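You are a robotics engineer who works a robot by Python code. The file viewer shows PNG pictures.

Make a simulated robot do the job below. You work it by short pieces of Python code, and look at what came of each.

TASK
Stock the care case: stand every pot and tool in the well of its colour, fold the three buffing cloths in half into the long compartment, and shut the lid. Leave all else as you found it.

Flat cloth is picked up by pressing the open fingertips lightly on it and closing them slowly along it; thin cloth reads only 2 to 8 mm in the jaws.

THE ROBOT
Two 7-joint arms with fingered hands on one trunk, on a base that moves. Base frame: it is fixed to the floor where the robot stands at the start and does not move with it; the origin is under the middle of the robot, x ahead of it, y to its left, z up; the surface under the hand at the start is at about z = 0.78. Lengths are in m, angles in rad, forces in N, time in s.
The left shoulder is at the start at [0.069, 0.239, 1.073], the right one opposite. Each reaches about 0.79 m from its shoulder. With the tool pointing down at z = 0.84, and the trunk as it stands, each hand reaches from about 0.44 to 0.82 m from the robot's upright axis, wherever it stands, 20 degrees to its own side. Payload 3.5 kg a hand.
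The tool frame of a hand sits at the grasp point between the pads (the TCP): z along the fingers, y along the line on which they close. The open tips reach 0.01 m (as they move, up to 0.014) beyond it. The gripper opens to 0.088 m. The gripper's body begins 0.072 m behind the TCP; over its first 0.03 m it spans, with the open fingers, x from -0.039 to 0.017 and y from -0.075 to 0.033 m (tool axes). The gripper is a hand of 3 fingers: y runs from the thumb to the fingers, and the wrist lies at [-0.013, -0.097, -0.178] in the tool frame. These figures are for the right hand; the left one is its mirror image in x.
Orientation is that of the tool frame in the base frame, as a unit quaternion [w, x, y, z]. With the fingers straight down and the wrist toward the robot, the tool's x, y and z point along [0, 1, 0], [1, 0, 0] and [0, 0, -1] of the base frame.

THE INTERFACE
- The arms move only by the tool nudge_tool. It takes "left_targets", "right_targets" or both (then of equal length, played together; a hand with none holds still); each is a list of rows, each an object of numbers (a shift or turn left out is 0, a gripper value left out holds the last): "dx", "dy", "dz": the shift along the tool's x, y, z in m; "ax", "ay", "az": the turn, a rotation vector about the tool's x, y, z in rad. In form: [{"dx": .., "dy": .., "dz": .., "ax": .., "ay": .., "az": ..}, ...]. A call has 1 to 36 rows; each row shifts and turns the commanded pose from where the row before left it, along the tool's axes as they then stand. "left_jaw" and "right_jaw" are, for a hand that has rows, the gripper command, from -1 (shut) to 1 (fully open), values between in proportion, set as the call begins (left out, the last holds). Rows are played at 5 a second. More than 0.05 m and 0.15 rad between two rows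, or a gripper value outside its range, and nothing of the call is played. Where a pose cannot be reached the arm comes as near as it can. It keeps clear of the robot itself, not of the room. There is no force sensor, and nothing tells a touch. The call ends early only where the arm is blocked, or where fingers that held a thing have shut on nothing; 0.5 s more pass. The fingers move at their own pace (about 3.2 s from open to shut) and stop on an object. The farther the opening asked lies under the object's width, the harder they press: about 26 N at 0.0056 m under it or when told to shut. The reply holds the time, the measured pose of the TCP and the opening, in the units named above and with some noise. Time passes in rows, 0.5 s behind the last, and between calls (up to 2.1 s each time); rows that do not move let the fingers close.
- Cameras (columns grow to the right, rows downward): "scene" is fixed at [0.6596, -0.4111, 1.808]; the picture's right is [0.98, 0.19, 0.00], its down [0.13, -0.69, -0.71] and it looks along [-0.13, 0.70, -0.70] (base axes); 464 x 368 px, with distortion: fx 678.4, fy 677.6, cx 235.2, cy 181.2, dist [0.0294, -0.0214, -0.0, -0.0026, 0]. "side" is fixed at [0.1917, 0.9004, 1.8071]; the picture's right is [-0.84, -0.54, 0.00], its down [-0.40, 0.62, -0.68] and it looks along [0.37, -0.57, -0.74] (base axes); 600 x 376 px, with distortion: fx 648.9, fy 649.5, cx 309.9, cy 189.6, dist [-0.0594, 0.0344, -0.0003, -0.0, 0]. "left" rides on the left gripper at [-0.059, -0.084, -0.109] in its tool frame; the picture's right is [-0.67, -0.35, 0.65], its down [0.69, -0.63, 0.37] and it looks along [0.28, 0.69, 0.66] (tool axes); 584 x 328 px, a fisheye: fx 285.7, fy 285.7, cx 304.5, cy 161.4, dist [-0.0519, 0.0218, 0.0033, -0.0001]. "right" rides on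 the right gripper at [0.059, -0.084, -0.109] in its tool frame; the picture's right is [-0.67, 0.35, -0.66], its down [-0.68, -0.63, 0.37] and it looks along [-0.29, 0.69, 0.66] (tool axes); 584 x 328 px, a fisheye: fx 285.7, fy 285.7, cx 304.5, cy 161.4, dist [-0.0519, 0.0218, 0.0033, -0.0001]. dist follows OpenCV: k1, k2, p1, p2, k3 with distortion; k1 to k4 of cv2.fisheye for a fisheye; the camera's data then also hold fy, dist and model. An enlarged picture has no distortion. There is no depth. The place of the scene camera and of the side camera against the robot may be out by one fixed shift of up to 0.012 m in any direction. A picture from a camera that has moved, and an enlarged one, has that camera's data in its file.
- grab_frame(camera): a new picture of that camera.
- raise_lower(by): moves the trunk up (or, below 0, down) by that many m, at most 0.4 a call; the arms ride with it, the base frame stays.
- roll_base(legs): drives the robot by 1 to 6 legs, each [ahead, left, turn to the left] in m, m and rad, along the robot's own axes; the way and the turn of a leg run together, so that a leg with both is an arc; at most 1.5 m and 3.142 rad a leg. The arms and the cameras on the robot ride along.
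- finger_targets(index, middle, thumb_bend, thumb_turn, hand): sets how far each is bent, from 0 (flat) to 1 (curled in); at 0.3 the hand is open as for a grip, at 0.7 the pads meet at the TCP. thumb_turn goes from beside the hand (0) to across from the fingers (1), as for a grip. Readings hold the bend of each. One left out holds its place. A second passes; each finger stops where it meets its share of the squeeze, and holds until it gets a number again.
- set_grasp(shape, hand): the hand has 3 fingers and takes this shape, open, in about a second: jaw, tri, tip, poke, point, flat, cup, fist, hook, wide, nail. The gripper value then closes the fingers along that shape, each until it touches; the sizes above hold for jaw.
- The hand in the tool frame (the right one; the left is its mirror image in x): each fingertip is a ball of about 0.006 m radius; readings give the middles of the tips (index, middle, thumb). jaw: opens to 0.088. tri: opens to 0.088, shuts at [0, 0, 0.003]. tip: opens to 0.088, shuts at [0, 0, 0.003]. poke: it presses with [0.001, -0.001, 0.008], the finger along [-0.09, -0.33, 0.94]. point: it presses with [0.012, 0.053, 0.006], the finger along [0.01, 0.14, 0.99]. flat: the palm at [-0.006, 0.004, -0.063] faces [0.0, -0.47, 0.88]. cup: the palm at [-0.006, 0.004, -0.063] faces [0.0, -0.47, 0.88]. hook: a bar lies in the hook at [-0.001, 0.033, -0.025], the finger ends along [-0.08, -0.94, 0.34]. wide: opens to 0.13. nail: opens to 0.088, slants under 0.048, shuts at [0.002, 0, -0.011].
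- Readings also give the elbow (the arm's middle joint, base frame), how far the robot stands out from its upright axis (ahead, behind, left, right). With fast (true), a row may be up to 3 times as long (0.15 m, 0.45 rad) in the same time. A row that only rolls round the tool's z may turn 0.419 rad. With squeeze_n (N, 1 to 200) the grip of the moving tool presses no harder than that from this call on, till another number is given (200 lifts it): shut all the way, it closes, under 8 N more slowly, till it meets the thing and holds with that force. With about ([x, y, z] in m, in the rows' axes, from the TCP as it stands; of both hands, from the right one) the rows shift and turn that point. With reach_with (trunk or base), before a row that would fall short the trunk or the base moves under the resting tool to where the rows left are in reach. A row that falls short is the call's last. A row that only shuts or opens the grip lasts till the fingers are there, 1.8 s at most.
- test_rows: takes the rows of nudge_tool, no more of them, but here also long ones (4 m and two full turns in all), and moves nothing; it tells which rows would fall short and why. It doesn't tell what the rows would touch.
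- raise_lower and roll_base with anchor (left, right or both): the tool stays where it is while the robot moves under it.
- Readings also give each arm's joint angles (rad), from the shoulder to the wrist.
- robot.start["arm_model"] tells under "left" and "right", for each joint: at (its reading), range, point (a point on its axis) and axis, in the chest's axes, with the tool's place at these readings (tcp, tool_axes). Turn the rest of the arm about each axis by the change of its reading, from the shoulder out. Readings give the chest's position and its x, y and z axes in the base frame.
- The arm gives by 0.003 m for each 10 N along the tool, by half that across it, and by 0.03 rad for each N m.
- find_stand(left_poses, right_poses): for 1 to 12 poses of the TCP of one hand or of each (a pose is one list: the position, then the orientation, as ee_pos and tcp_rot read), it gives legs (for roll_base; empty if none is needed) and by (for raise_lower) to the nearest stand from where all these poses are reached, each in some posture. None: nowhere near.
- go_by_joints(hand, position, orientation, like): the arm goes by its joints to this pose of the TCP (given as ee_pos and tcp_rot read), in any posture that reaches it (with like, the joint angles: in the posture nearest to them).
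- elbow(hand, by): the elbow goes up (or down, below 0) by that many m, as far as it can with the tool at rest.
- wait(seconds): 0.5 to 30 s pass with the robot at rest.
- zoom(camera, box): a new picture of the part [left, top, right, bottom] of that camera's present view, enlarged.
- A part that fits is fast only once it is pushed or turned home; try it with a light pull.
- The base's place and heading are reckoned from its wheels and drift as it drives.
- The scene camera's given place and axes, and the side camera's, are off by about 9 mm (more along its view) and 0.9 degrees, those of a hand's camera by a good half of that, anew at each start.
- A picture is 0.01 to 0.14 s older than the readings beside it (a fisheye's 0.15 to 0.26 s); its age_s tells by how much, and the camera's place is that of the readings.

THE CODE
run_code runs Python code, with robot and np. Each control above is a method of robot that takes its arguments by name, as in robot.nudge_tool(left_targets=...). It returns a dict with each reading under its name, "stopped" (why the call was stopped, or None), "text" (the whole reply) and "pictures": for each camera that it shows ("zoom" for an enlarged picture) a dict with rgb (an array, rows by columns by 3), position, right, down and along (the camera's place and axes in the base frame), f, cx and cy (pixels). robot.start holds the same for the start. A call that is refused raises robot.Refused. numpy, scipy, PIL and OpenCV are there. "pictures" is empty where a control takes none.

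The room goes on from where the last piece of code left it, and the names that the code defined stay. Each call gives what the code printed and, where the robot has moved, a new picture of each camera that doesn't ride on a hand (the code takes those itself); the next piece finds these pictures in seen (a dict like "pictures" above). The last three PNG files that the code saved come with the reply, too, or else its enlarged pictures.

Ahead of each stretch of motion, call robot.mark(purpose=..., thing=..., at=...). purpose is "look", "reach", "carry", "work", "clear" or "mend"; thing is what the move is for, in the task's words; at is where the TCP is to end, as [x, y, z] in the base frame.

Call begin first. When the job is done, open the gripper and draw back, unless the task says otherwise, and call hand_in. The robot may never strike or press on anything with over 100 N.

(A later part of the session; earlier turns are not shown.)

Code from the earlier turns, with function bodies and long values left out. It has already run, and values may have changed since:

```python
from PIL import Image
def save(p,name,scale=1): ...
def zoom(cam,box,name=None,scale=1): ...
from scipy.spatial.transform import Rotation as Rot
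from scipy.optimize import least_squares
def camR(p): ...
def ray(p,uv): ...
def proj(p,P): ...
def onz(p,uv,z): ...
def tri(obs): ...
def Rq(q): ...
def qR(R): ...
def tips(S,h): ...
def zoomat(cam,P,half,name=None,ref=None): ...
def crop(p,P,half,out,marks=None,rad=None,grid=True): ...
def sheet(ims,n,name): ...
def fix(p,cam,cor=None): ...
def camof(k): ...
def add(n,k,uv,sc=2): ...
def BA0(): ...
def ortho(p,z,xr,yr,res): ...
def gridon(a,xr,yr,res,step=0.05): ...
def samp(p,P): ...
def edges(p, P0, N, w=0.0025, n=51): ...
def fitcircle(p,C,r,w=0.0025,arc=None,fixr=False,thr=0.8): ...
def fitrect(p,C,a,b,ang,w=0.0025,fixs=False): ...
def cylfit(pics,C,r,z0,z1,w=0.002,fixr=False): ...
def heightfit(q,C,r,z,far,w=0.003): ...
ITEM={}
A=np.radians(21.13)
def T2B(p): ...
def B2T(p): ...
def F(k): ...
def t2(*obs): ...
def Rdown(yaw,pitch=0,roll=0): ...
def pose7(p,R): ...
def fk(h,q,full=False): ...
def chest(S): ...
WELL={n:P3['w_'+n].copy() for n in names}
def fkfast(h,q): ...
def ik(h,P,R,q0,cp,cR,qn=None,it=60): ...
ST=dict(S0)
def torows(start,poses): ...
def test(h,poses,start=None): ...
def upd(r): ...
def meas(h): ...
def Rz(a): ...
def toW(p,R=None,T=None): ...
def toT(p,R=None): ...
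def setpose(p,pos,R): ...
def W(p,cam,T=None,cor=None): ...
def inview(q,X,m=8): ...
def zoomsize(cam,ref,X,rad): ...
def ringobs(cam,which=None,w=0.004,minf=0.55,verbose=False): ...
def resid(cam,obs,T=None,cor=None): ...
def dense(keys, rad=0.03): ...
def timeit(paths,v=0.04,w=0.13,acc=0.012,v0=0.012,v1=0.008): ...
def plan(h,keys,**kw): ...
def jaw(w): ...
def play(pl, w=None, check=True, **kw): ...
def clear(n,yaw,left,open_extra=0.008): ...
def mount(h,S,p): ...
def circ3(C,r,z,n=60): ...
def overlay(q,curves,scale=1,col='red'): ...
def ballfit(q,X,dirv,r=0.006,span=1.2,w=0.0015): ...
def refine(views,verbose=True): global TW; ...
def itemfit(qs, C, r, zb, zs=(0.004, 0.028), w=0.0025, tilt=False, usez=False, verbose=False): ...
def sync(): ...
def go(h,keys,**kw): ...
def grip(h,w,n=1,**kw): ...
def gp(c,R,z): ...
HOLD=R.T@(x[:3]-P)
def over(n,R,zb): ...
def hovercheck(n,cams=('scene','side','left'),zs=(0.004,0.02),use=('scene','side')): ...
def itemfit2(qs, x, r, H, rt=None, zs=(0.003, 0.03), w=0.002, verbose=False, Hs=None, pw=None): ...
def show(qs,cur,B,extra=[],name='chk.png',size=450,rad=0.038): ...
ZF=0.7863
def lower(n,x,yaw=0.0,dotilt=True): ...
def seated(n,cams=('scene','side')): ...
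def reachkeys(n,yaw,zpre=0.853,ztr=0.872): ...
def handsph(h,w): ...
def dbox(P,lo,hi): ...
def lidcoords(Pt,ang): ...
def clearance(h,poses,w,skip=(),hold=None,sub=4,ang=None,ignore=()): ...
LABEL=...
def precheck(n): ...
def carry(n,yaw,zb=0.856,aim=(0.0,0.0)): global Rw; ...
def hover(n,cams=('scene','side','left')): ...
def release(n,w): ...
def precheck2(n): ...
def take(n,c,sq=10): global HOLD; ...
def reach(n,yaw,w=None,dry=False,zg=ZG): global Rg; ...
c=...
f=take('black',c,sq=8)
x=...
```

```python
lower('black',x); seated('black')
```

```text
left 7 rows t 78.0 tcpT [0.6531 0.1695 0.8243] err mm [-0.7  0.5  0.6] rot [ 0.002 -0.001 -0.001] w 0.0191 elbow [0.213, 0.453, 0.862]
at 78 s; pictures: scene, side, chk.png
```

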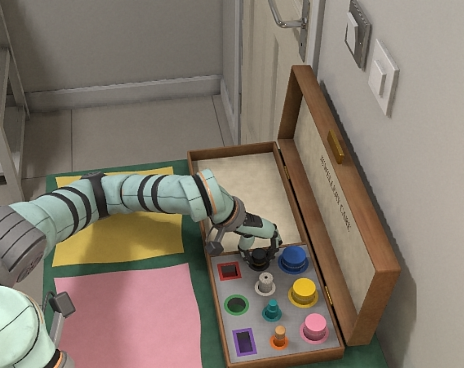

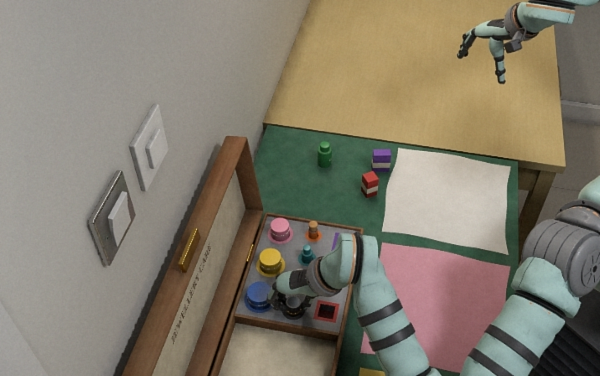

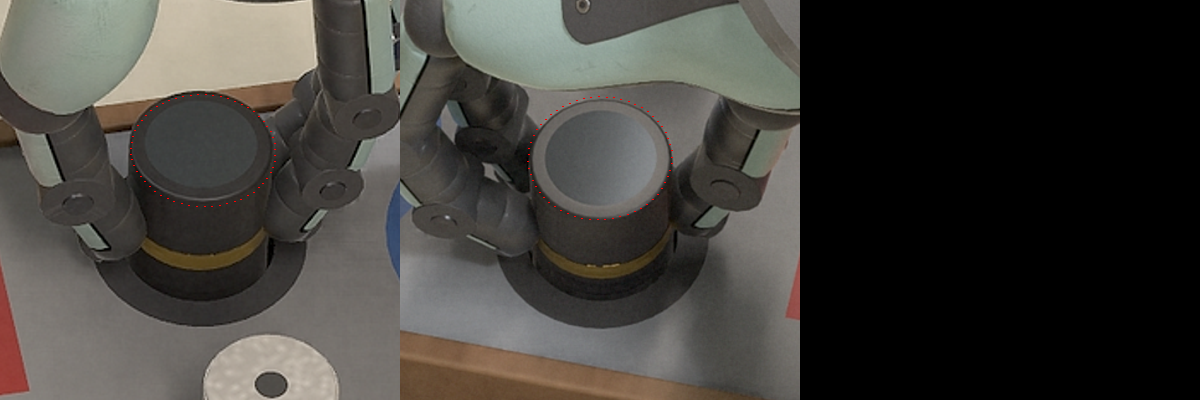

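```python
release('black',0.037)
robot.mark(purpose='reach',thing='green bottle',at=[0.711,0.03,0.818])
r=upd(robot.elbow(hand='left',by=0.11)); print(ST['left_elbow'],ST['left_joint angles'],B2T(toW(meas('left')[0])))
if reach('green',-10,0.046,zg=0.8185): c=precheck2('green')
```

```text
left 1 rows t 79.2 tcpT [0.6531 0.1688 0.8239] err mm [ 0.3 -0.6 -0.4] rot [0. 0. 0.] w 0.0364 elbow [0.214, 0.453, 0.862]
[0.194, 0.489, 0.958] [-0.487, 1.204, 0.864, 2.173, 1.374, -1.611, 1.518] [0.6535 0.1688 0.8234]
[('blue', 4), ('green', 7), ('block', 7), ('orange', 22)]
left 16 rows t 84.5 tcpT [ 0.6738 -0.2309  0.8192] err mm [0.4 0.4 0.7] rot [-0.002 -0.001 -0.001] w 0.045 elbow [0.466, 0.29, 0.926]
[1.159, 1.009, -0.564, 1.681, 1.306, -1.749, 1.419] [0.0649, -0.0229, 1.0173]
{(0, 'bot'): 0.5, (0, 's-1'): 0.4, (0, 's1'): 1.0, (0, 'top'): 0.8}
green seen at [0.58 0.66] H 0.0565 0.68
in tool [ 2.5  0.2 38.2]
at 84 s; pictures: scene, side, chk.png
```

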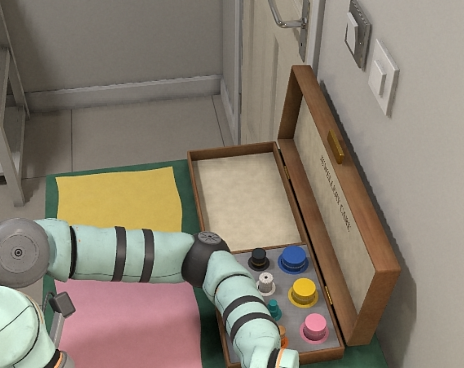

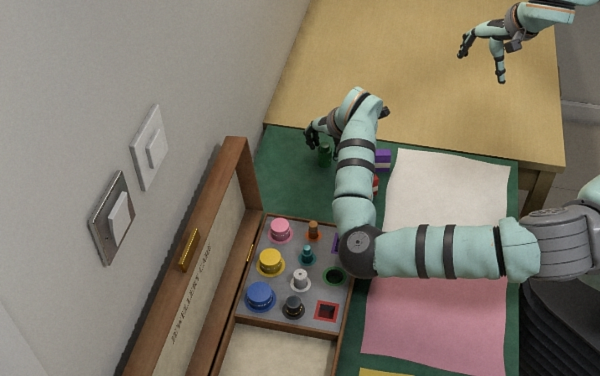

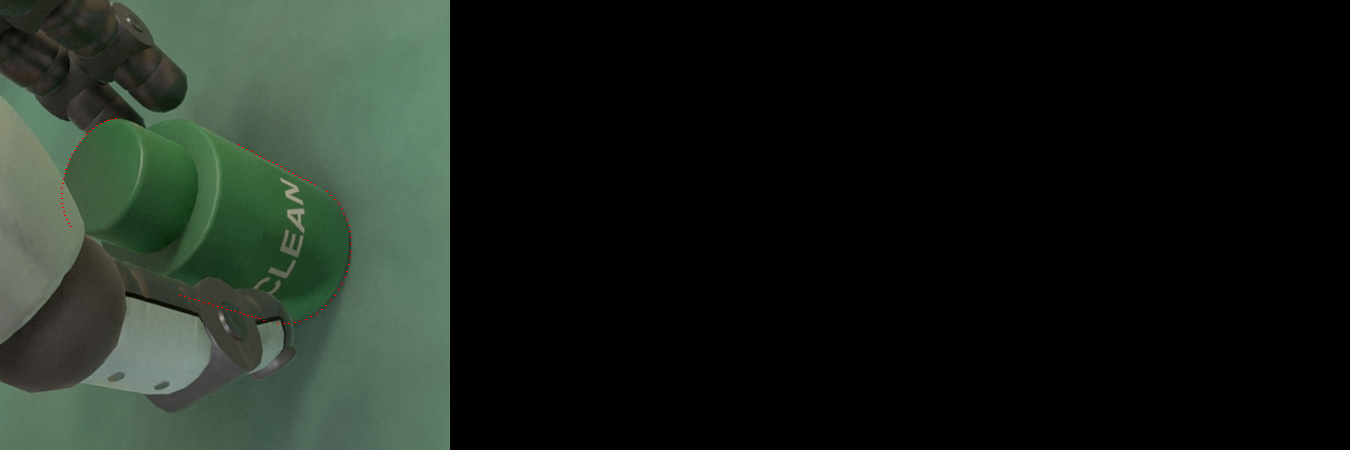

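```python
ITEM['green']['r']=0.0155; ITEM['green']['top']=0.8375
f=take('green',c,sq=9)
if f>0.4 and ST['left_width']>0.008 and carry('green',18,zb=0.858,aim=(0.0003,0.0003)): x,qs=hover('green')
```

```text
left 1 rows t 86.1 tcpT [ 0.6737 -0.2309  0.8196] err mm [-0.1  0.   0.4] rot [0. 0. 0.] w 0.0256 elbow [0.466, 0.29, 0.926]
[[-0.0048, 0.0177, 0.003], [0.0084, 0.0197, 0.0032], [-0.0002, -0.0186, 0.0022]]
{(0, 'bot'): 0.7, (0, 's-1'): 0.4, (0, 's1'): 1.0, (0, 'top'): 0.7}
moved [0.42 0.41] HOLD [0.003  0.0006 0.0386] 0.73
[('front', 14), ('orange', 20), ('teal', 28), ('white', 28)]
left 13 rows t 89.3 tcpT [0.5936 0.0807 0.852 ] err mm [-0.9 -0.3  0.6] rot [ 0.001  0.002 -0.001] w 0.025 elbow [0.239, 0.417, 1.192]
[0.977, 2.389, -1.031, 2.468, 1.321, -0.941, 1.892]
left ring shift [-0.17  0.62  0.  ] 0.74
{(0, 'bot'): 1.0, (0, 's-1'): 0.2, (0, 's1'): 0.8, (0, 'top'): 0.8, (1, 'bot'): 0.8, (1, 's-1'): 0.2, (1, 's1'): 0.2, (1, 'top'): 0.7, (2, 'bot'): 1.0, (2, 's-1'): 0.6, (2, 's1'): 0.8, (2, 'top'): 0.3}
item-well mm [-0.83 -0.3 ] z 0.8135 tilt [0.016 0.008] H 0.0569 0.65 kin [-0.68  0.03  5.12]
at 89 s; pictures: scene, side, take.png, chk.png
```

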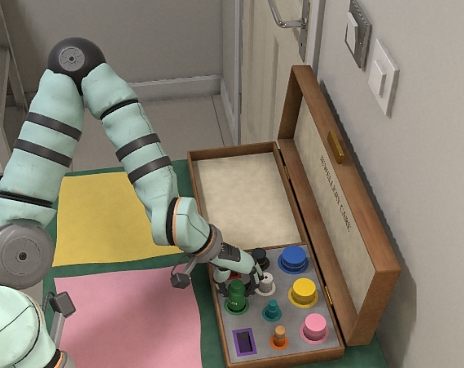

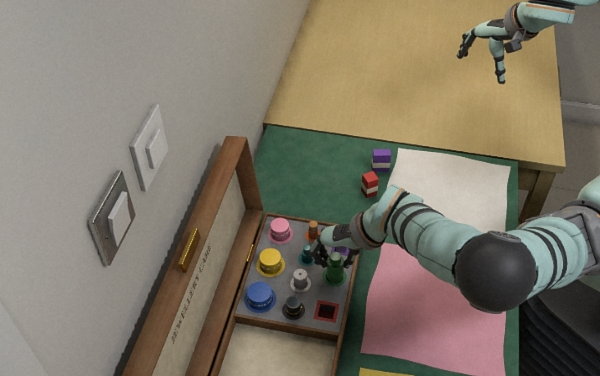

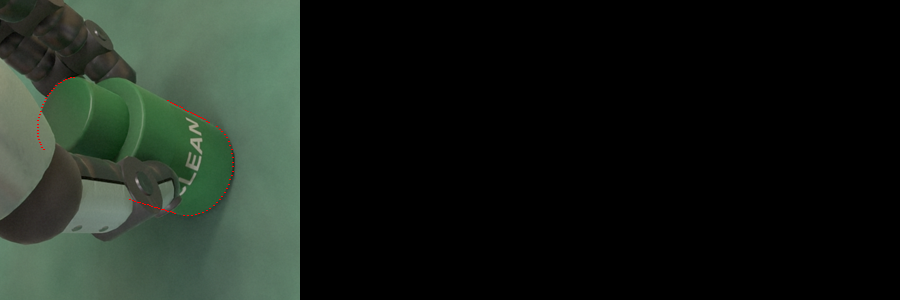

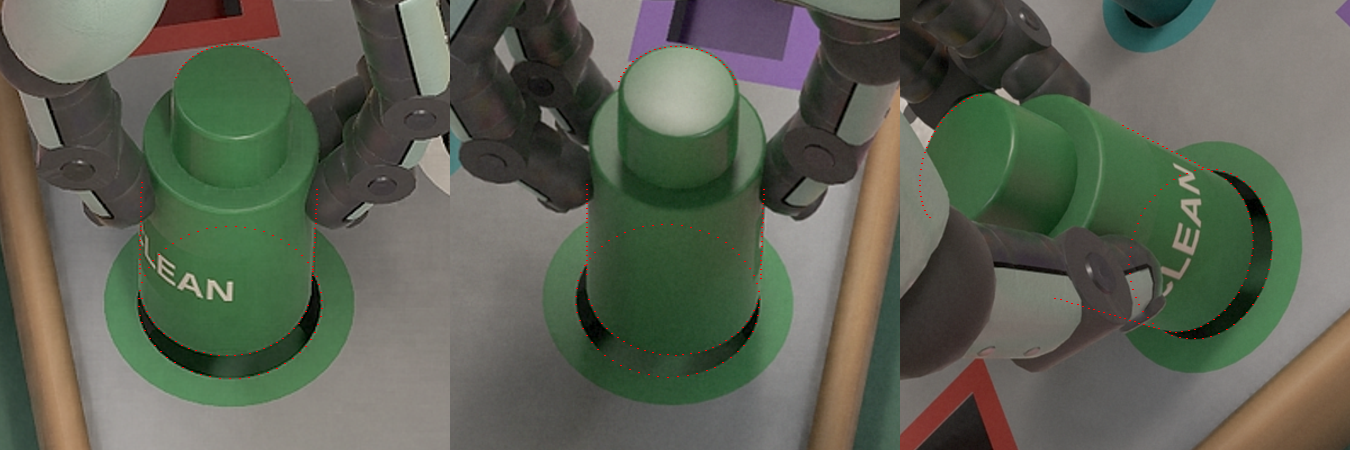

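```python
_ZF=ZF; ZF=_ZF+0.001
lower('green',x); ZF=_ZF; seated('green'); print(ST['left_joint angles'])
```

```text
left 6 rows t 90.8 tcpT [0.5938 0.0803 0.8251] err mm [ 0.2 -0.3 -0.7] rot [-0.004  0.001 -0.   ] w 0.025 elbow [0.257, 0.423, 1.179]
[0.953, 2.318, -1.093, 2.482, 1.145, -0.962, 2.032]
at 91 s; pictures: scene, side, chk.png
```

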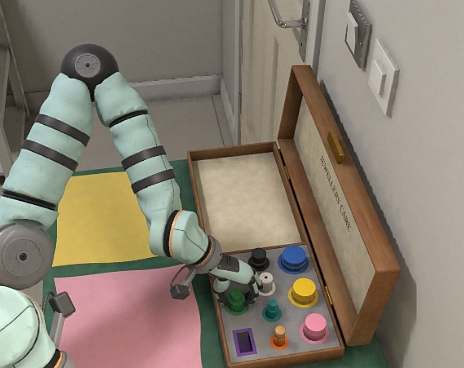

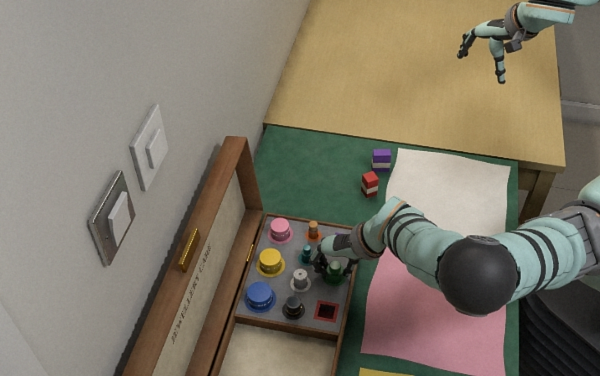

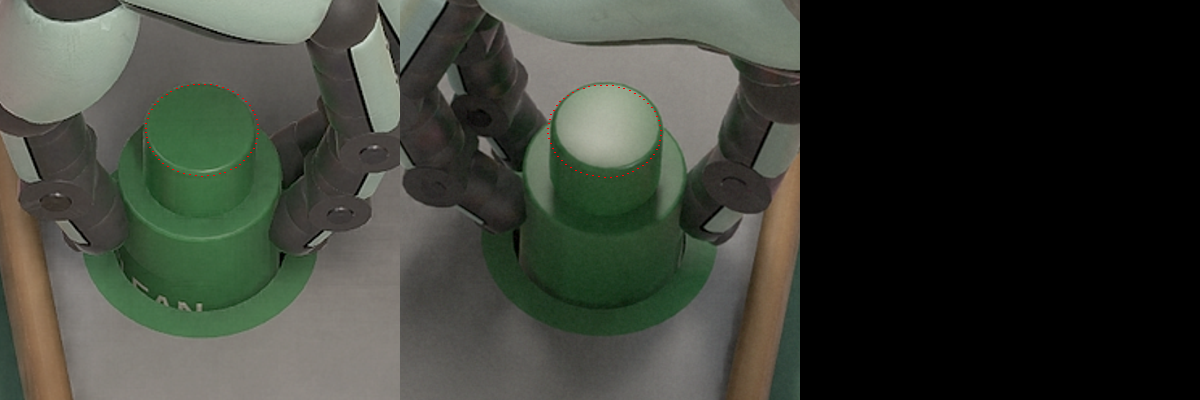

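```python
release('green',0.040)
for n in('red','purple'):
    ITEM[n]['c']=ITEM[n]['c0']+[0.0,-0.0006]
    keys,Rg=reachkeys(n,ITEM[n]['ang'],zpre=0.821); Rw=Rdown(A)
    keys+=[(gp(ITEM[n]['c'],Rg,0.89),Rg),(gp(WELL[n],Rw,0.89),Rw),(gp(WELL[n],Rw,0.826),Rw)]
    print(n,test('left',[toT(k[0],k[1]) for k in keys])['text'].split('\n')[0])
    cp,cR=chest(ST); print(ik('left',*toT(*keys[-1]),ST['left_joint angles'],cp,cR))
Image.new('RGB',(8,8)).save('chk.png')
```

```text
left 1 rows t 92.0 tcpT [0.5937 0.0804 0.8253] err mm [-0.1  0.   0.2] rot [0. 0. 0.] w 0.0384 elbow [0.257, 0.423, 1.179]
red every row is in reach
(array([ 0.9394,  2.5015, -1.3274,  2.42  ,  0.9889, -0.6325,  1.8964]), np.float64(0.0001248123691916619), np.float64(1.236474122941773e-06), np.float64(0.06409973232693877))
purple every row is in reach
(array([ 0.9384,  1.9516, -0.8073,  2.4099,  1.4306, -1.4972,  2.2298]), np.float64(1.3621502683604065e-05), np.float64(1.1432421302037489e-07), np.float64(0.10341050894298709))
at 92 s; pictures: scene, side, chk.png
```

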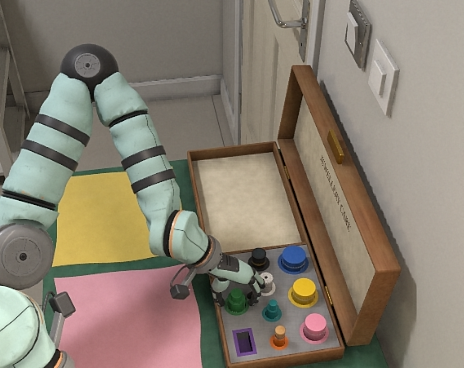

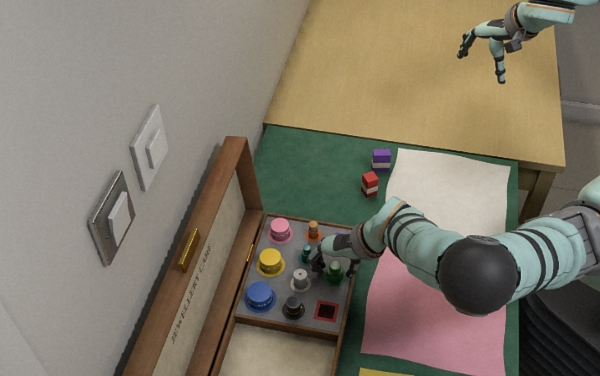

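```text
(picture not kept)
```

```python
BOX={'red':(0.013,0.013,0.048),'purple':(0.010,0.019,0.0495)}
def boxfit(qs,n,x,w=0.002,pw=None,verbose=True):
    # x: bottom centre(3), tilt(2), yaw of the first axis
    a,b_,H=BOX[n]; x=np.array(x,float); x0=x.copy(); re=0.0009
    for ww in(w,w*.5,0.0007,0.0005):
        M=Rot.from_rotvec([-x[4],x[3],0]).as_matrix()@Rz(x[5]); hs=np.array([a,b_,H/2]); C=x[:3]+M[:,2]*H/2
        rows=[];b=[];cur=[];gid=[]
        for iq,q in enumerate(qs):
            o=q['position']; cv=[]
            for k in range(3):
                i,j=[m for m in range(3) if m!=k]
                for si in(1,-1):
                    for sj in(1,-1):
                        E=C+M[:,i]*si*(hs[i]-re)+M[:,j]*sj*(hs[j]-re); d=o-E
                        if (d@M[:,i]*si>0)==(d@M[:,j]*sj>0): continue
                        N=np.cross(M[:,k],d); N/=np.linalg.norm(N); N*=np.sign(N@(M[:,i]*si+M[:,j]*sj))
                        P=E+np.outer(np.linspace(-.85,.85,18)*hs[k],M[:,k])+re*N; off,g=edges(q,P,np.tile(N,(18,1)),ww); m=g>0.3
                        for rl,of in zip((P-x[:3])[m],off[m]):
                            rows.append([*N,N[0]*rl[2]-N[2]*rl[0],N[1]*rl[2]-N[2]*rl[1],N[1]*rl[0]-N[0]*rl[1]]); b.append(of); gid.append(iq)
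                        cv.append(P)
            cur.append(cv)
        Am=np.array(rows); b=np.array(b); pw_=np.array([1e-2,1e-2,0.05,0.001,0.001,0.001]) if pw is None else np.array(pw)
        s=least_squares(lambda dx:np.r_[Am@dx-b,pw_*(x+dx-x0)],np.zeros(6),loss='cauchy',f_scale=0.00015,x_scale=[1,1,1,30,30,50]); x=x+s.x
    e=s.fun[:-6]
    if verbose: print({g:round(float(np.mean([abs(ee)<0.0002 for ee,gg in zip(e,gid) if gg==g])),2) for g in sorted(set(gid))})
    return x,np.mean(np.abs(e)<0.0002),cur
def boxpre(n,c=None,name='chk.png'):
    it=ITEM[n]; c=it['c'] if c is None else c; ref=W(robot.grab_frame(camera='left')['pictures']['left'],'left'); q=W(zoomsize('left',ref,np.r_[c,0.805],0.045),'left')
    x,f,cur=boxfit([q],n,np.r_[c,0.781,0,0,it['ang']],pw=[1e-2,1e-2,30,10,10,0.002]); P,R=toW(*meas('left'))
    print(n,'seen at',((x[:2]-c)*1e3).round(2),'turn',np.degrees(x[5]).round(2),'hand',np.degrees(np.arctan2(R[1,1],R[0,1])).round(2),'in tool',(R.T@(x[:3]-P)*1e3).round(1),round(f,2)); show([q],cur,x[:3]+[0,0,0.022],rad=0.045,name=name); return x
if reach('red',np.degrees(ITEM['red']['ang']),0.042,zg=0.821): xb=boxpre('red')
```

```text
[('red', 2), ('front', 4), ('block', 10), ('teal', 13)]
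left 13 rows t 95.0 tcpT [ 0.5643 -0.1647  0.8198] err mm [ 0.6  0.4 -1.2] rot [0.004 0.    0.003] w 0.0411 elbow [0.42, 0.383, 0.996]
[1.058, 1.44, -0.698, 2.197, 1.428, -1.368, 1.278] [0.0645, -0.0225, 1.0173]
{0: 0.6}
red seen at [-1.51  0.57] turn -32.07 hand -32.35 in tool [ 1.1 -1.7 38.8] 0.6
at 95 s; pictures: scene, side, chk.png
```

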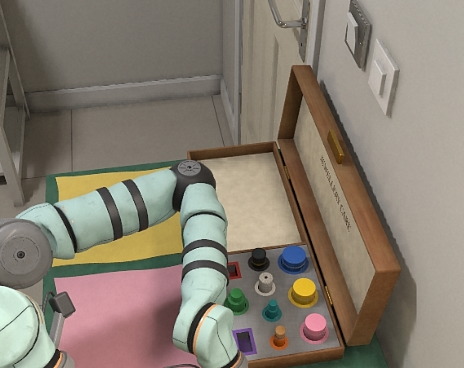

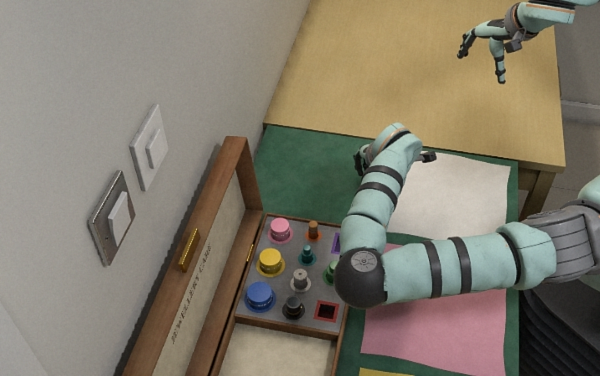

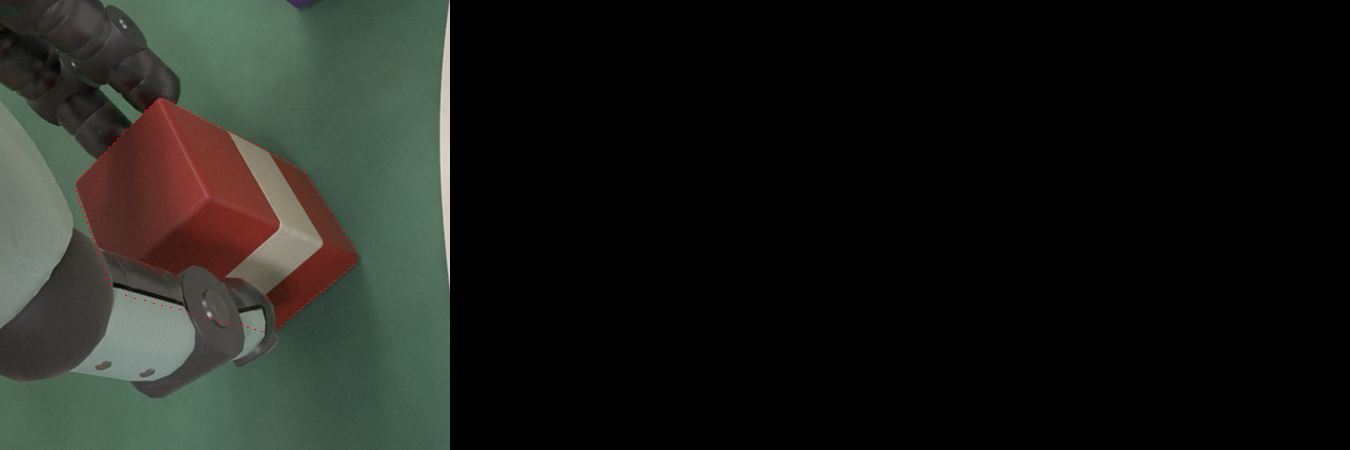

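```python
GOFF=np.array([0.0018,-0.0008,0])
def boxtake(n,xb):
    global HOLD,DY
    take(n,xb[:2],sq=10); x=boxpre(n,xb[:2],name='take.png'); P,R=toW(*meas('left')); HOLD=R.T@(x[:3]-P); DY=x[5]-np.arctan2(R[1,1],R[0,1]); return x
def boxhover(n,cams=('scene','side')):
    P,R=toW(*meas('left')); B=P+R@HOLD; qs=[]
    for c in cams:
        ref=W(robot.grab_frame(camera=c)['pictures'][c],c); qs.append(W(zoomsize(c,ref,B+[0,0,0.015],0.045),c))
    x,f,cur=boxfit(qs,n,np.r_[B,0,0,np.arctan2(R[1,1],R[0,1])+DY],w=0.002)
    print('item-well mm',((x[:2]-WELL[n][:2])*1e3).round(2),'z',x[2].round(4),'tilt',x[3:5].round(3),'turn',np.degrees(x[5]-A).round(2),round(f,2),'kin',((B-WELL[n])*1e3).round(2))
    ref=W(robot.grab_frame(camera='left')['pictures']['left'],'left'); ql=W(zoomsize('left',ref,B+[0,0,0.015],0.045),'left')
    xl,fl,curl=boxfit([ql],n,x,w=0.0015,pw=[1e-2,1e-2,.3,.03,.03,0.001]); print('left cam turn',np.degrees(xl[5]-A).round(2),((xl[:2]-WELL[n][:2])*1e3).round(2))
    show(qs+[ql],cur+curl,x[:3]+[0,0,0.018],rad=0.04); return x,qs
xb=boxtake('red',xb)
if ST['left_width']>0.015 and carry('red',np.degrees(A-DY),zb=0.860,aim=(0.0005,0.0003)): x,qs=boxhover('red')
```

```text
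left 1 rows t 96.6 tcpT [ 0.5646 -0.1646  0.8201] err mm [0.2 0.2 0.3] rot [0. 0. 0.] w 0.0215 elbow [0.42, 0.384, 0.997]
[[-0.0051, 0.0155, 0.0025], [0.0108, 0.0167, 0.0028], [-0.0003, -0.018, 0.0023]]
{0: 0.64}
red seen at [ 1.53 -0.33] turn -29.73 hand -32.35 in tool [ 1.4 -0.3 39.1] 0.64
[('front', 11), ('green', 17), ('black', 23), ('purple', 27)]
left 14 rows t 100.4 tcpT [0.5954 0.1593 0.8518] err mm [-0.4 -0.  -0.1] rot [-0.001 -0.002 -0.002] w 0.0203 elbow [0.192, 0.461, 0.873]
[-0.22, 0.953, 0.979, 2.379, 1.67, -2.147, 1.494]
{0: 0.77, 1: 0.85}
item-well mm [-0.27 -0.18] z 0.8125 tilt [ 0.024 -0.019] turn -1.35 0.81 kin [0.18 0.23 4.39]
{0: 0.69}
left cam turn 0.11 [-0.63  0.82]
at 100 s; pictures: scene, side, take.png, chk.png
```

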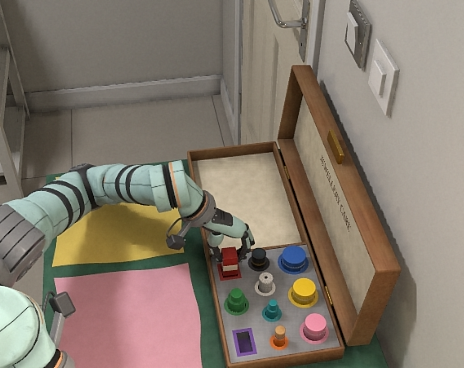

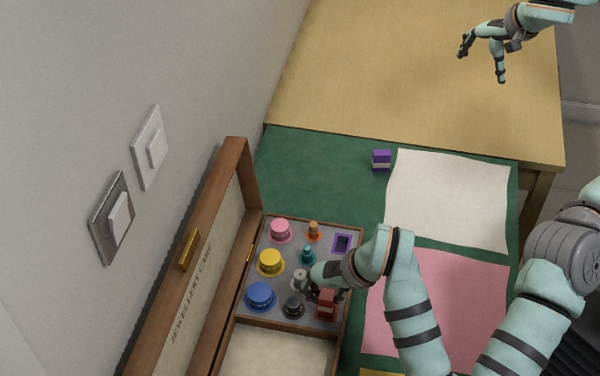

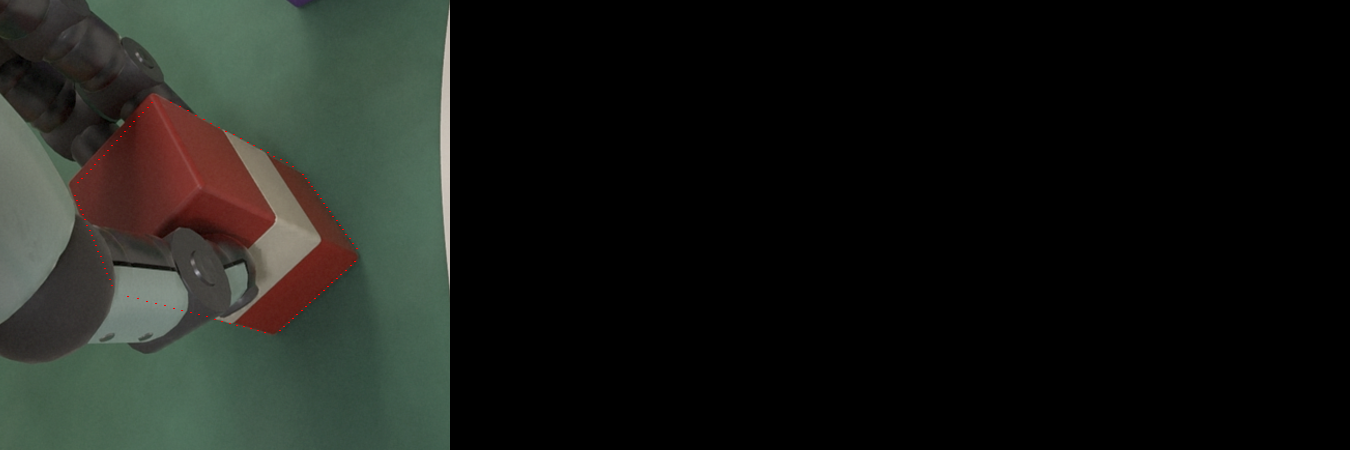

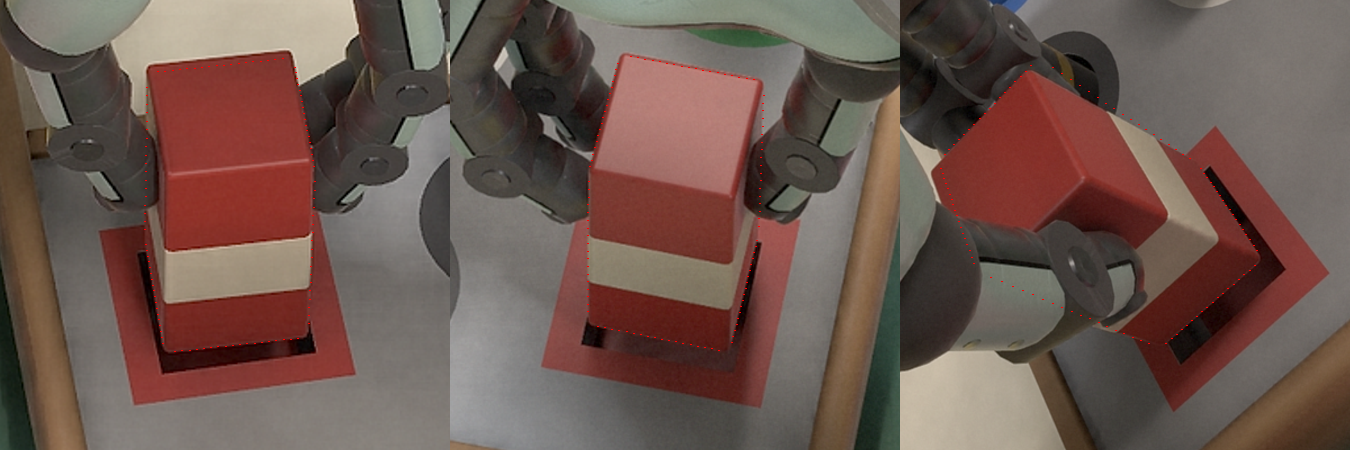

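```python
r=upd(robot.elbow(hand='left',by=0.07)); print(ST['left_elbow'],ST['left_joint angles'],B2T(toW(meas('left')[0])))
BOX['red']=(0.013,0.013,0.0492)
x,qs=boxhover('red')
```

```text
[0.171, 0.484, 0.935] [-0.471, 1.086, 1.023, 2.368, 1.59, -1.847, 1.477] [0.5951 0.1591 0.8517]
{0: 0.88, 1: 0.79}
item-well mm [-0.62 -0.37] z 0.8126 tilt [0.013 0.01 ] turn -1.35 0.83 kin [-0.06 -0.03  4.29]
{0: 0.86}
left cam turn -1.27 [-0.44  0.68]
at 101 s; pictures: scene, side, chk.png
```

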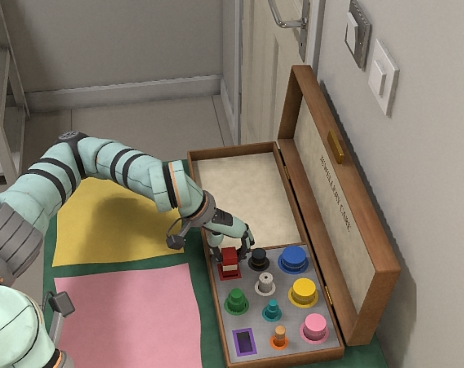

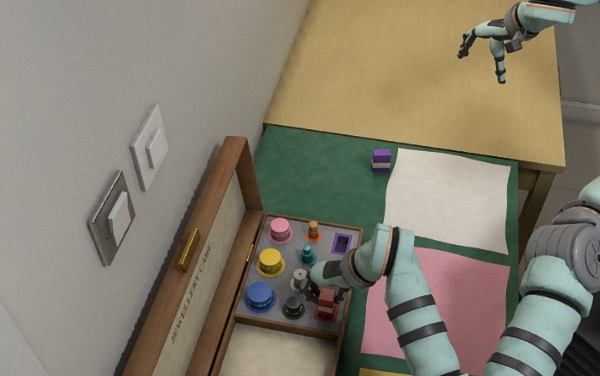

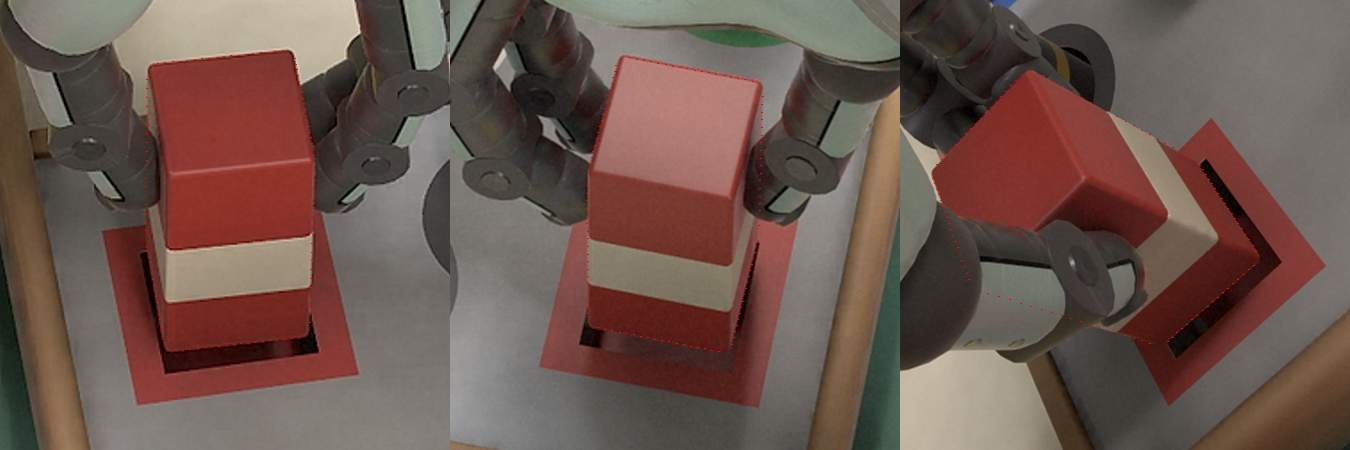

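```python
ZF=_ZF+0.0005
lower('red',x,yaw=A-x[5]); ZF=_ZF; ITEM['red']['top']=0.830; seated('red'); print(ST['left_joint angles'])
```

```text
left 7 rows t 103.0 tcpT [0.5958 0.1593 0.826 ] err mm [0.5 0.4 0.1] rot [ 0.001 -0.002  0.002] w 0.0211 elbow [0.164, 0.48, 0.919]
[-0.452, 1.037, 0.922, 2.388, 1.456, -1.806, 1.482]
at 103 s; pictures: scene, side, chk.png
```

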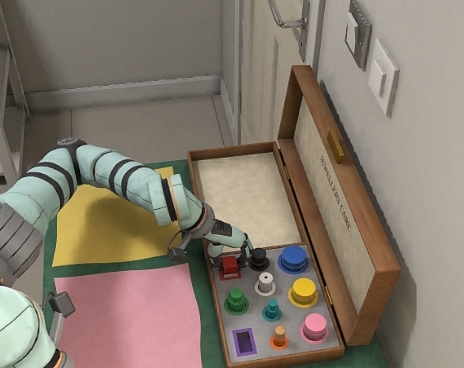

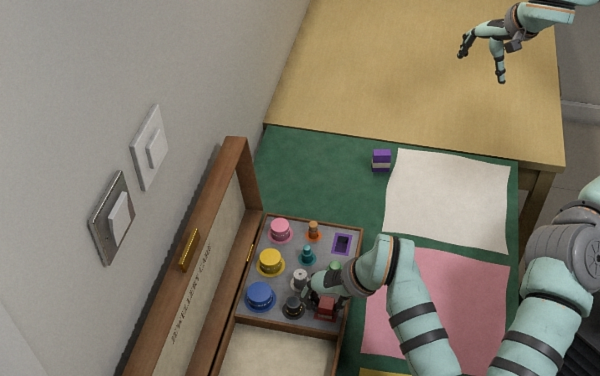

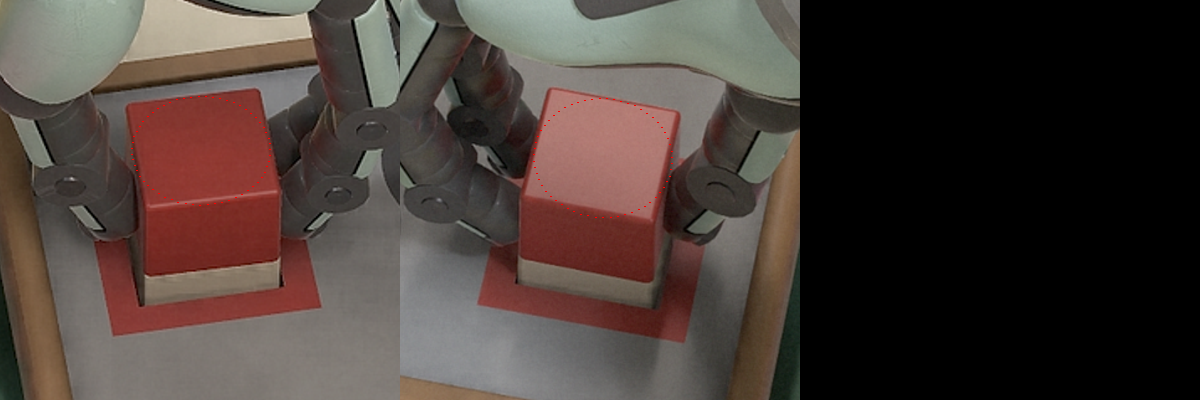

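```python
release('red',0.038)
n='purple'; ITEM[n]['c']=ITEM[n]['c0']+[-0.0005,-0.0003]
keys,Rg=reachkeys(n,ITEM[n]['ang'],zpre=0.821); ps=plan('left',keys,v1=0.004,acc=0.008); cl=clearance('left',ps,0.037,skip=('red','purple')); print(cl)
if cl[0][1]>=2:
    robot.mark(purpose='reach',thing=LABEL[n],at=[float(v) for v in toT(gp(ITEM[n]['c'],Rg,0.821))])
    play({'left':ps}); BOX['purple']=(0.010,0.019,0.050); xb=boxpre(n)
```

```text
left 1 rows t 104.3 tcpT [0.5959 0.1593 0.8264] err mm [0.1 0.  0.4] rot [0. 0. 0.] w 0.0369 elbow [0.164, 0.48, 0.919]
[('front', 6), ('black', 7), ('block', 11), ('green', 19)]
left 17 rows t 108.3 tcpT [ 0.5496 -0.2395  0.8208] err mm [-0.1  0.1 -0.2] rot [0.001 0.004 0.002] w 0.0372 elbow [0.428, 0.276, 1.146]
{0: 0.7}
purple seen at [-0.67  0.33] turn -55.36 hand -55.66 in tool [ 1.6 -1.2 39.8] 0.7
at 108 s; pictures: scene, side, chk.png
```

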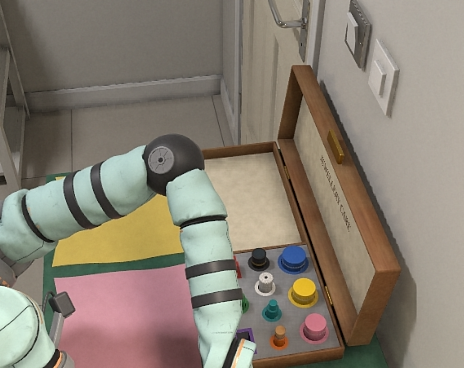

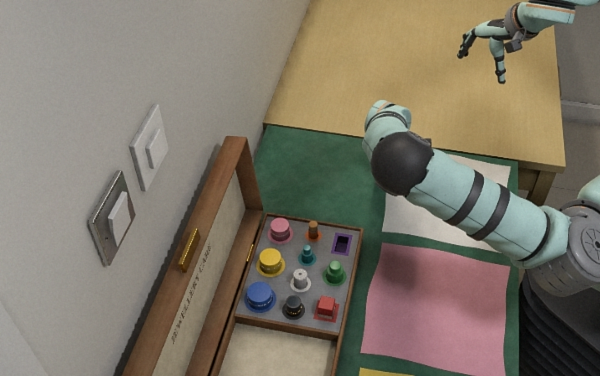

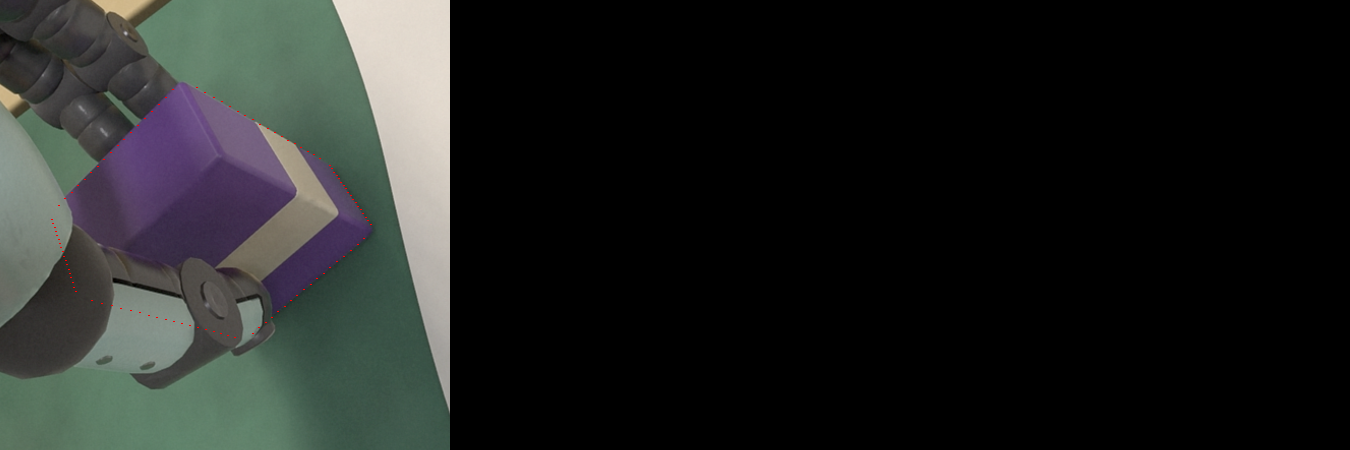

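```python
xb=boxtake('purple',xb)
if ST['left_width']>0.010 and carry('purple',np.degrees(A-DY),zb=0.848,aim=(0.0008,0.0005)): x,qs=boxhover('purple')
```

```text
left 1 rows t 110.0 tcpT [ 0.5496 -0.2395  0.821 ] err mm [0.  0.  0.2] rot [ 0.    -0.     0.002] w 0.0166 elbow [0.428, 0.276, 1.146]
[[-0.0048, 0.0119, 0.0028], [0.0091, 0.0124, 0.0032], [-0.0007, -0.0159, 0.0023]]
{0: 0.71}
purple seen at [1.   0.09] turn -54.03 hand -55.55 in tool [ 2.5 -0.7 40. ] 0.71
[('front', 8), ('right', 14), ('orange', 27), ('green', 40)]
left 16 rows t 113.7 tcpT [0.5969 0.0041 0.8515] err mm [ 0.4 -0.  -1.3] rot [ 0.     0.    -0.004] w 0.0143 elbow [0.322, 0.446, 1.079]
[-0.257, 1.815, 0.555, 2.337, 1.569, -1.66, 2.129]
{0: 0.72, 1: 0.82}
item-well mm [0.36 1.06] z 0.8125 tilt [ 0.002 -0.035] turn 0.17 0.77 kin [1.24 0.46 3.24]
{0: 0.73}
left cam turn -0.81 [ 0.87 -0.9 ]
at 114 s; pictures: scene, side, take.png, chk.png
```

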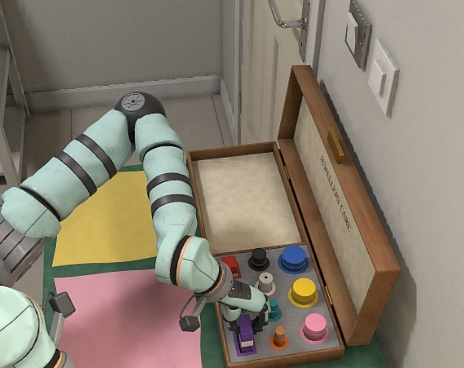

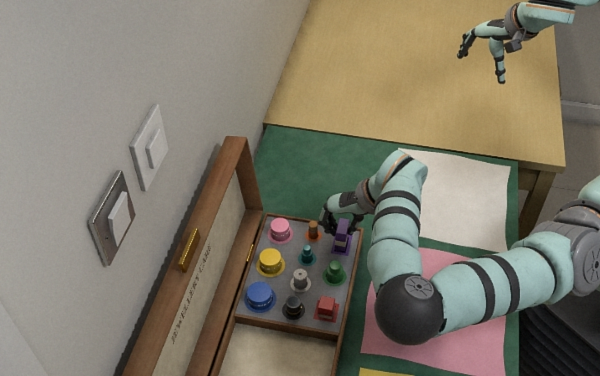

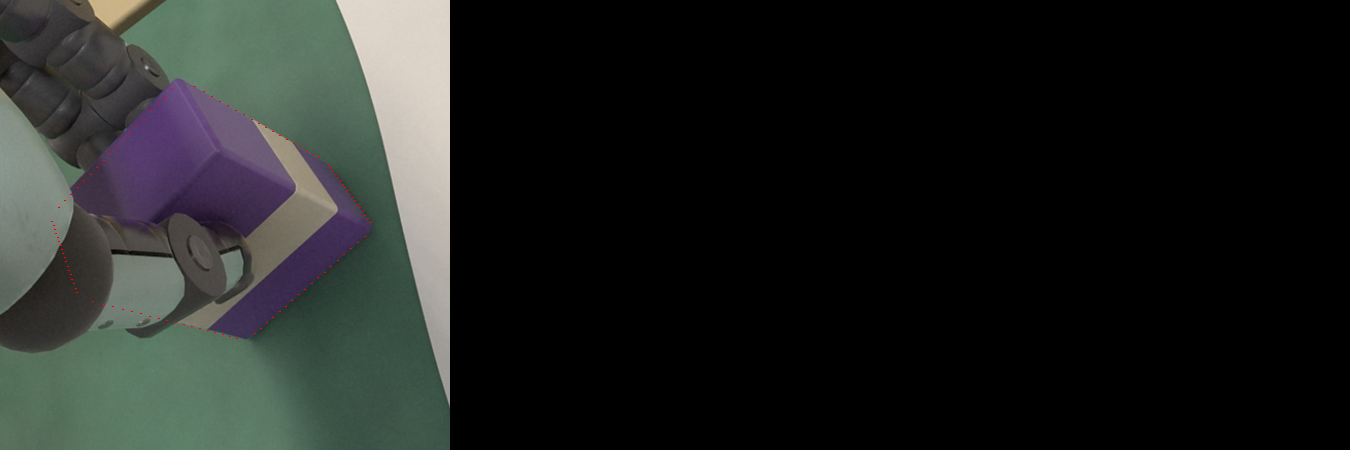

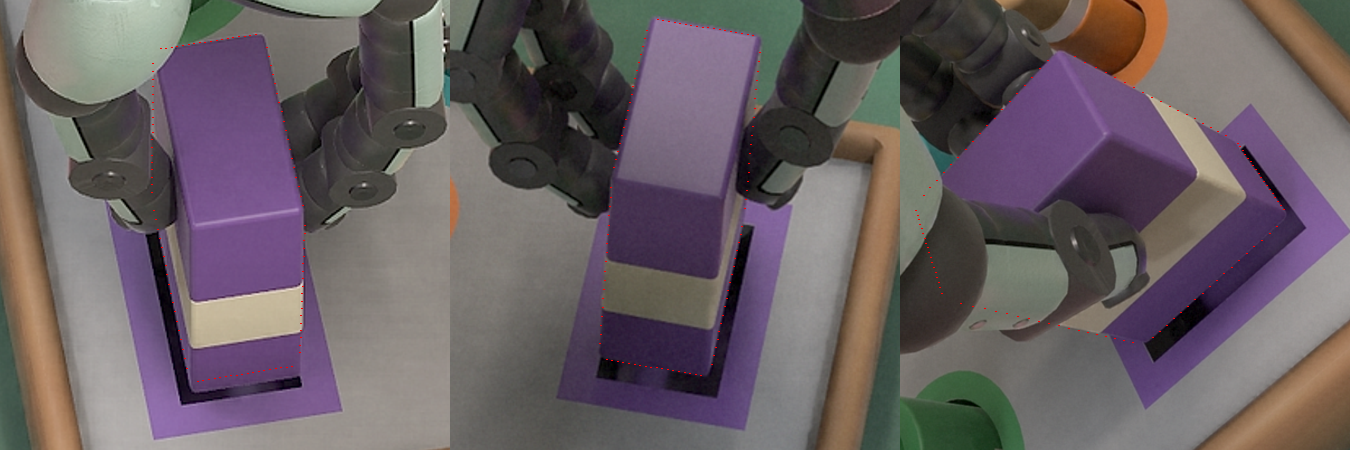

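```python
for y0,z0 in((0,0.8112),(-0.0005,0.811),(0.0003,0.8115)):
    xi=np.r_[WELL['purple'][:2]+[0.0007,y0],z0,0,0,A]
    x,f,cur=boxfit(qs,'purple',xi,w=0.0009); print(((x[:2]-WELL['purple'][:2])*1e3).round(2),x[2:5],np.degrees(x[5]-A),f)
show(qs,cur,x[:3]+[0,0,0.018],rad=0.04,size=550)
```

```text
{0: 0.73, 1: 0.83}
[0.36 1.05] [ 0.8125  0.0022 -0.0347] 0.13025103411957048 0.7823834196891192
{0: 0.65, 1: 0.81}
[ 0.92 -0.03] [ 0.8108  0.0033 -0.0418] -0.24760186401532722 0.7360406091370558
{0: 0.72, 1: 0.83}
[0.36 1.04] [ 0.8125  0.0022 -0.0347] 0.13433707333582764 0.7772020725388601
at 114 s; pictures: chk.png
```

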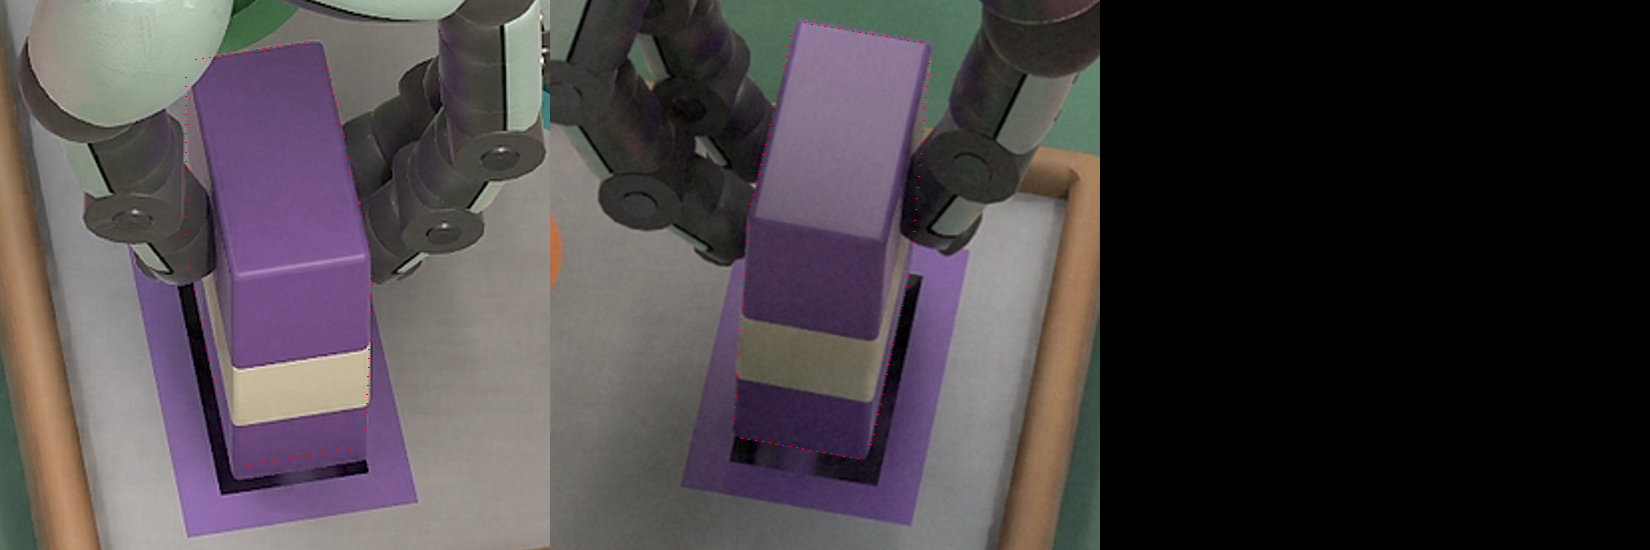

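```python
Bc=x[:3]+[0,0,0.018]
def unshow(q,B,uv,size,rad):
    half=int(q['f']*rad/((B-q['position'])@q['along'])); u,v=proj(q,B)[0]; s=size/2/half
    return (np.array(uv)+[int(u*s-size/2),int(v*s-size/2)]+.5)/s-.5
ob=[(0,(-1,-1,1),(228,277)),(0,(1,-1,1),(367,256)),(0,(1,1,1),(322,41)),(0,(-1,-1,0),(233,479)),(0,(1,-1,0),(367,460)),
(1,(1,-1,1),(250,20)),(1,(-1,-1,1),(381,43)),(1,(1,1,1),(200,218)),(1,(-1,1,1),(334,241)),(1,(1,1,0),(184,436)),(1,(-1,1,0),(316,459))]
def rs(x):
    M=Rot.from_rotvec([-x[4],x[3],0]).as_matrix()@Rz(x[5]); r=[]
    for i,(a,b,c_),uv in ob:
        P=x[:3]+M@[a*0.0098,b*0.0188,0.0002+c_*(x[6]-0.0004)]; r+=list(proj(qs[i],P)[0]-unshow(qs[i],Bc,uv,550,0.04))
    return np.array(r)
s=least_squares(rs,np.r_[x,0.05],x_scale=[1,1,1,30,30,50,1]); xm=s.x; print(((xm[:2]-WELL['purple'][:2])*1e3).round(2),xm[2:5],np.degrees(xm[5]-A),xm[6],s.fun.round(1))
BOX['purple']=(0.010,0.019,xm[6]); x,f,cur=boxfit(qs,'purple',xm[:6],w=0.0006); print(((x[:2]-WELL['purple'][:2])*1e3).round(2),x[2:5],np.degrees(x[5]-A),f)
show(qs,cur,x[:3]+[0,0,0.018],rad=0.04,size=450)
```

```text
[ 1.01 -0.67] [ 0.8112 -0.0182  0.0073] -0.6464585876894974 0.05176794916891413 [ 1.2  0.7  0.4  1.  -0.9 -1.2 -0.4  0.1 -0.9 -0.4 -0.7 -1.8  1.1 -1.  -1.   0.6  0.6  1.9 -0.5 -0.4 -0.2  0.7]
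{0: 0.82, 1: 0.79}
[ 1.23 -0.74] [ 0.8108 -0.0195  0.0142] -0.21379714973063002 0.8038277511961722
at 114 s; pictures: chk.png
```

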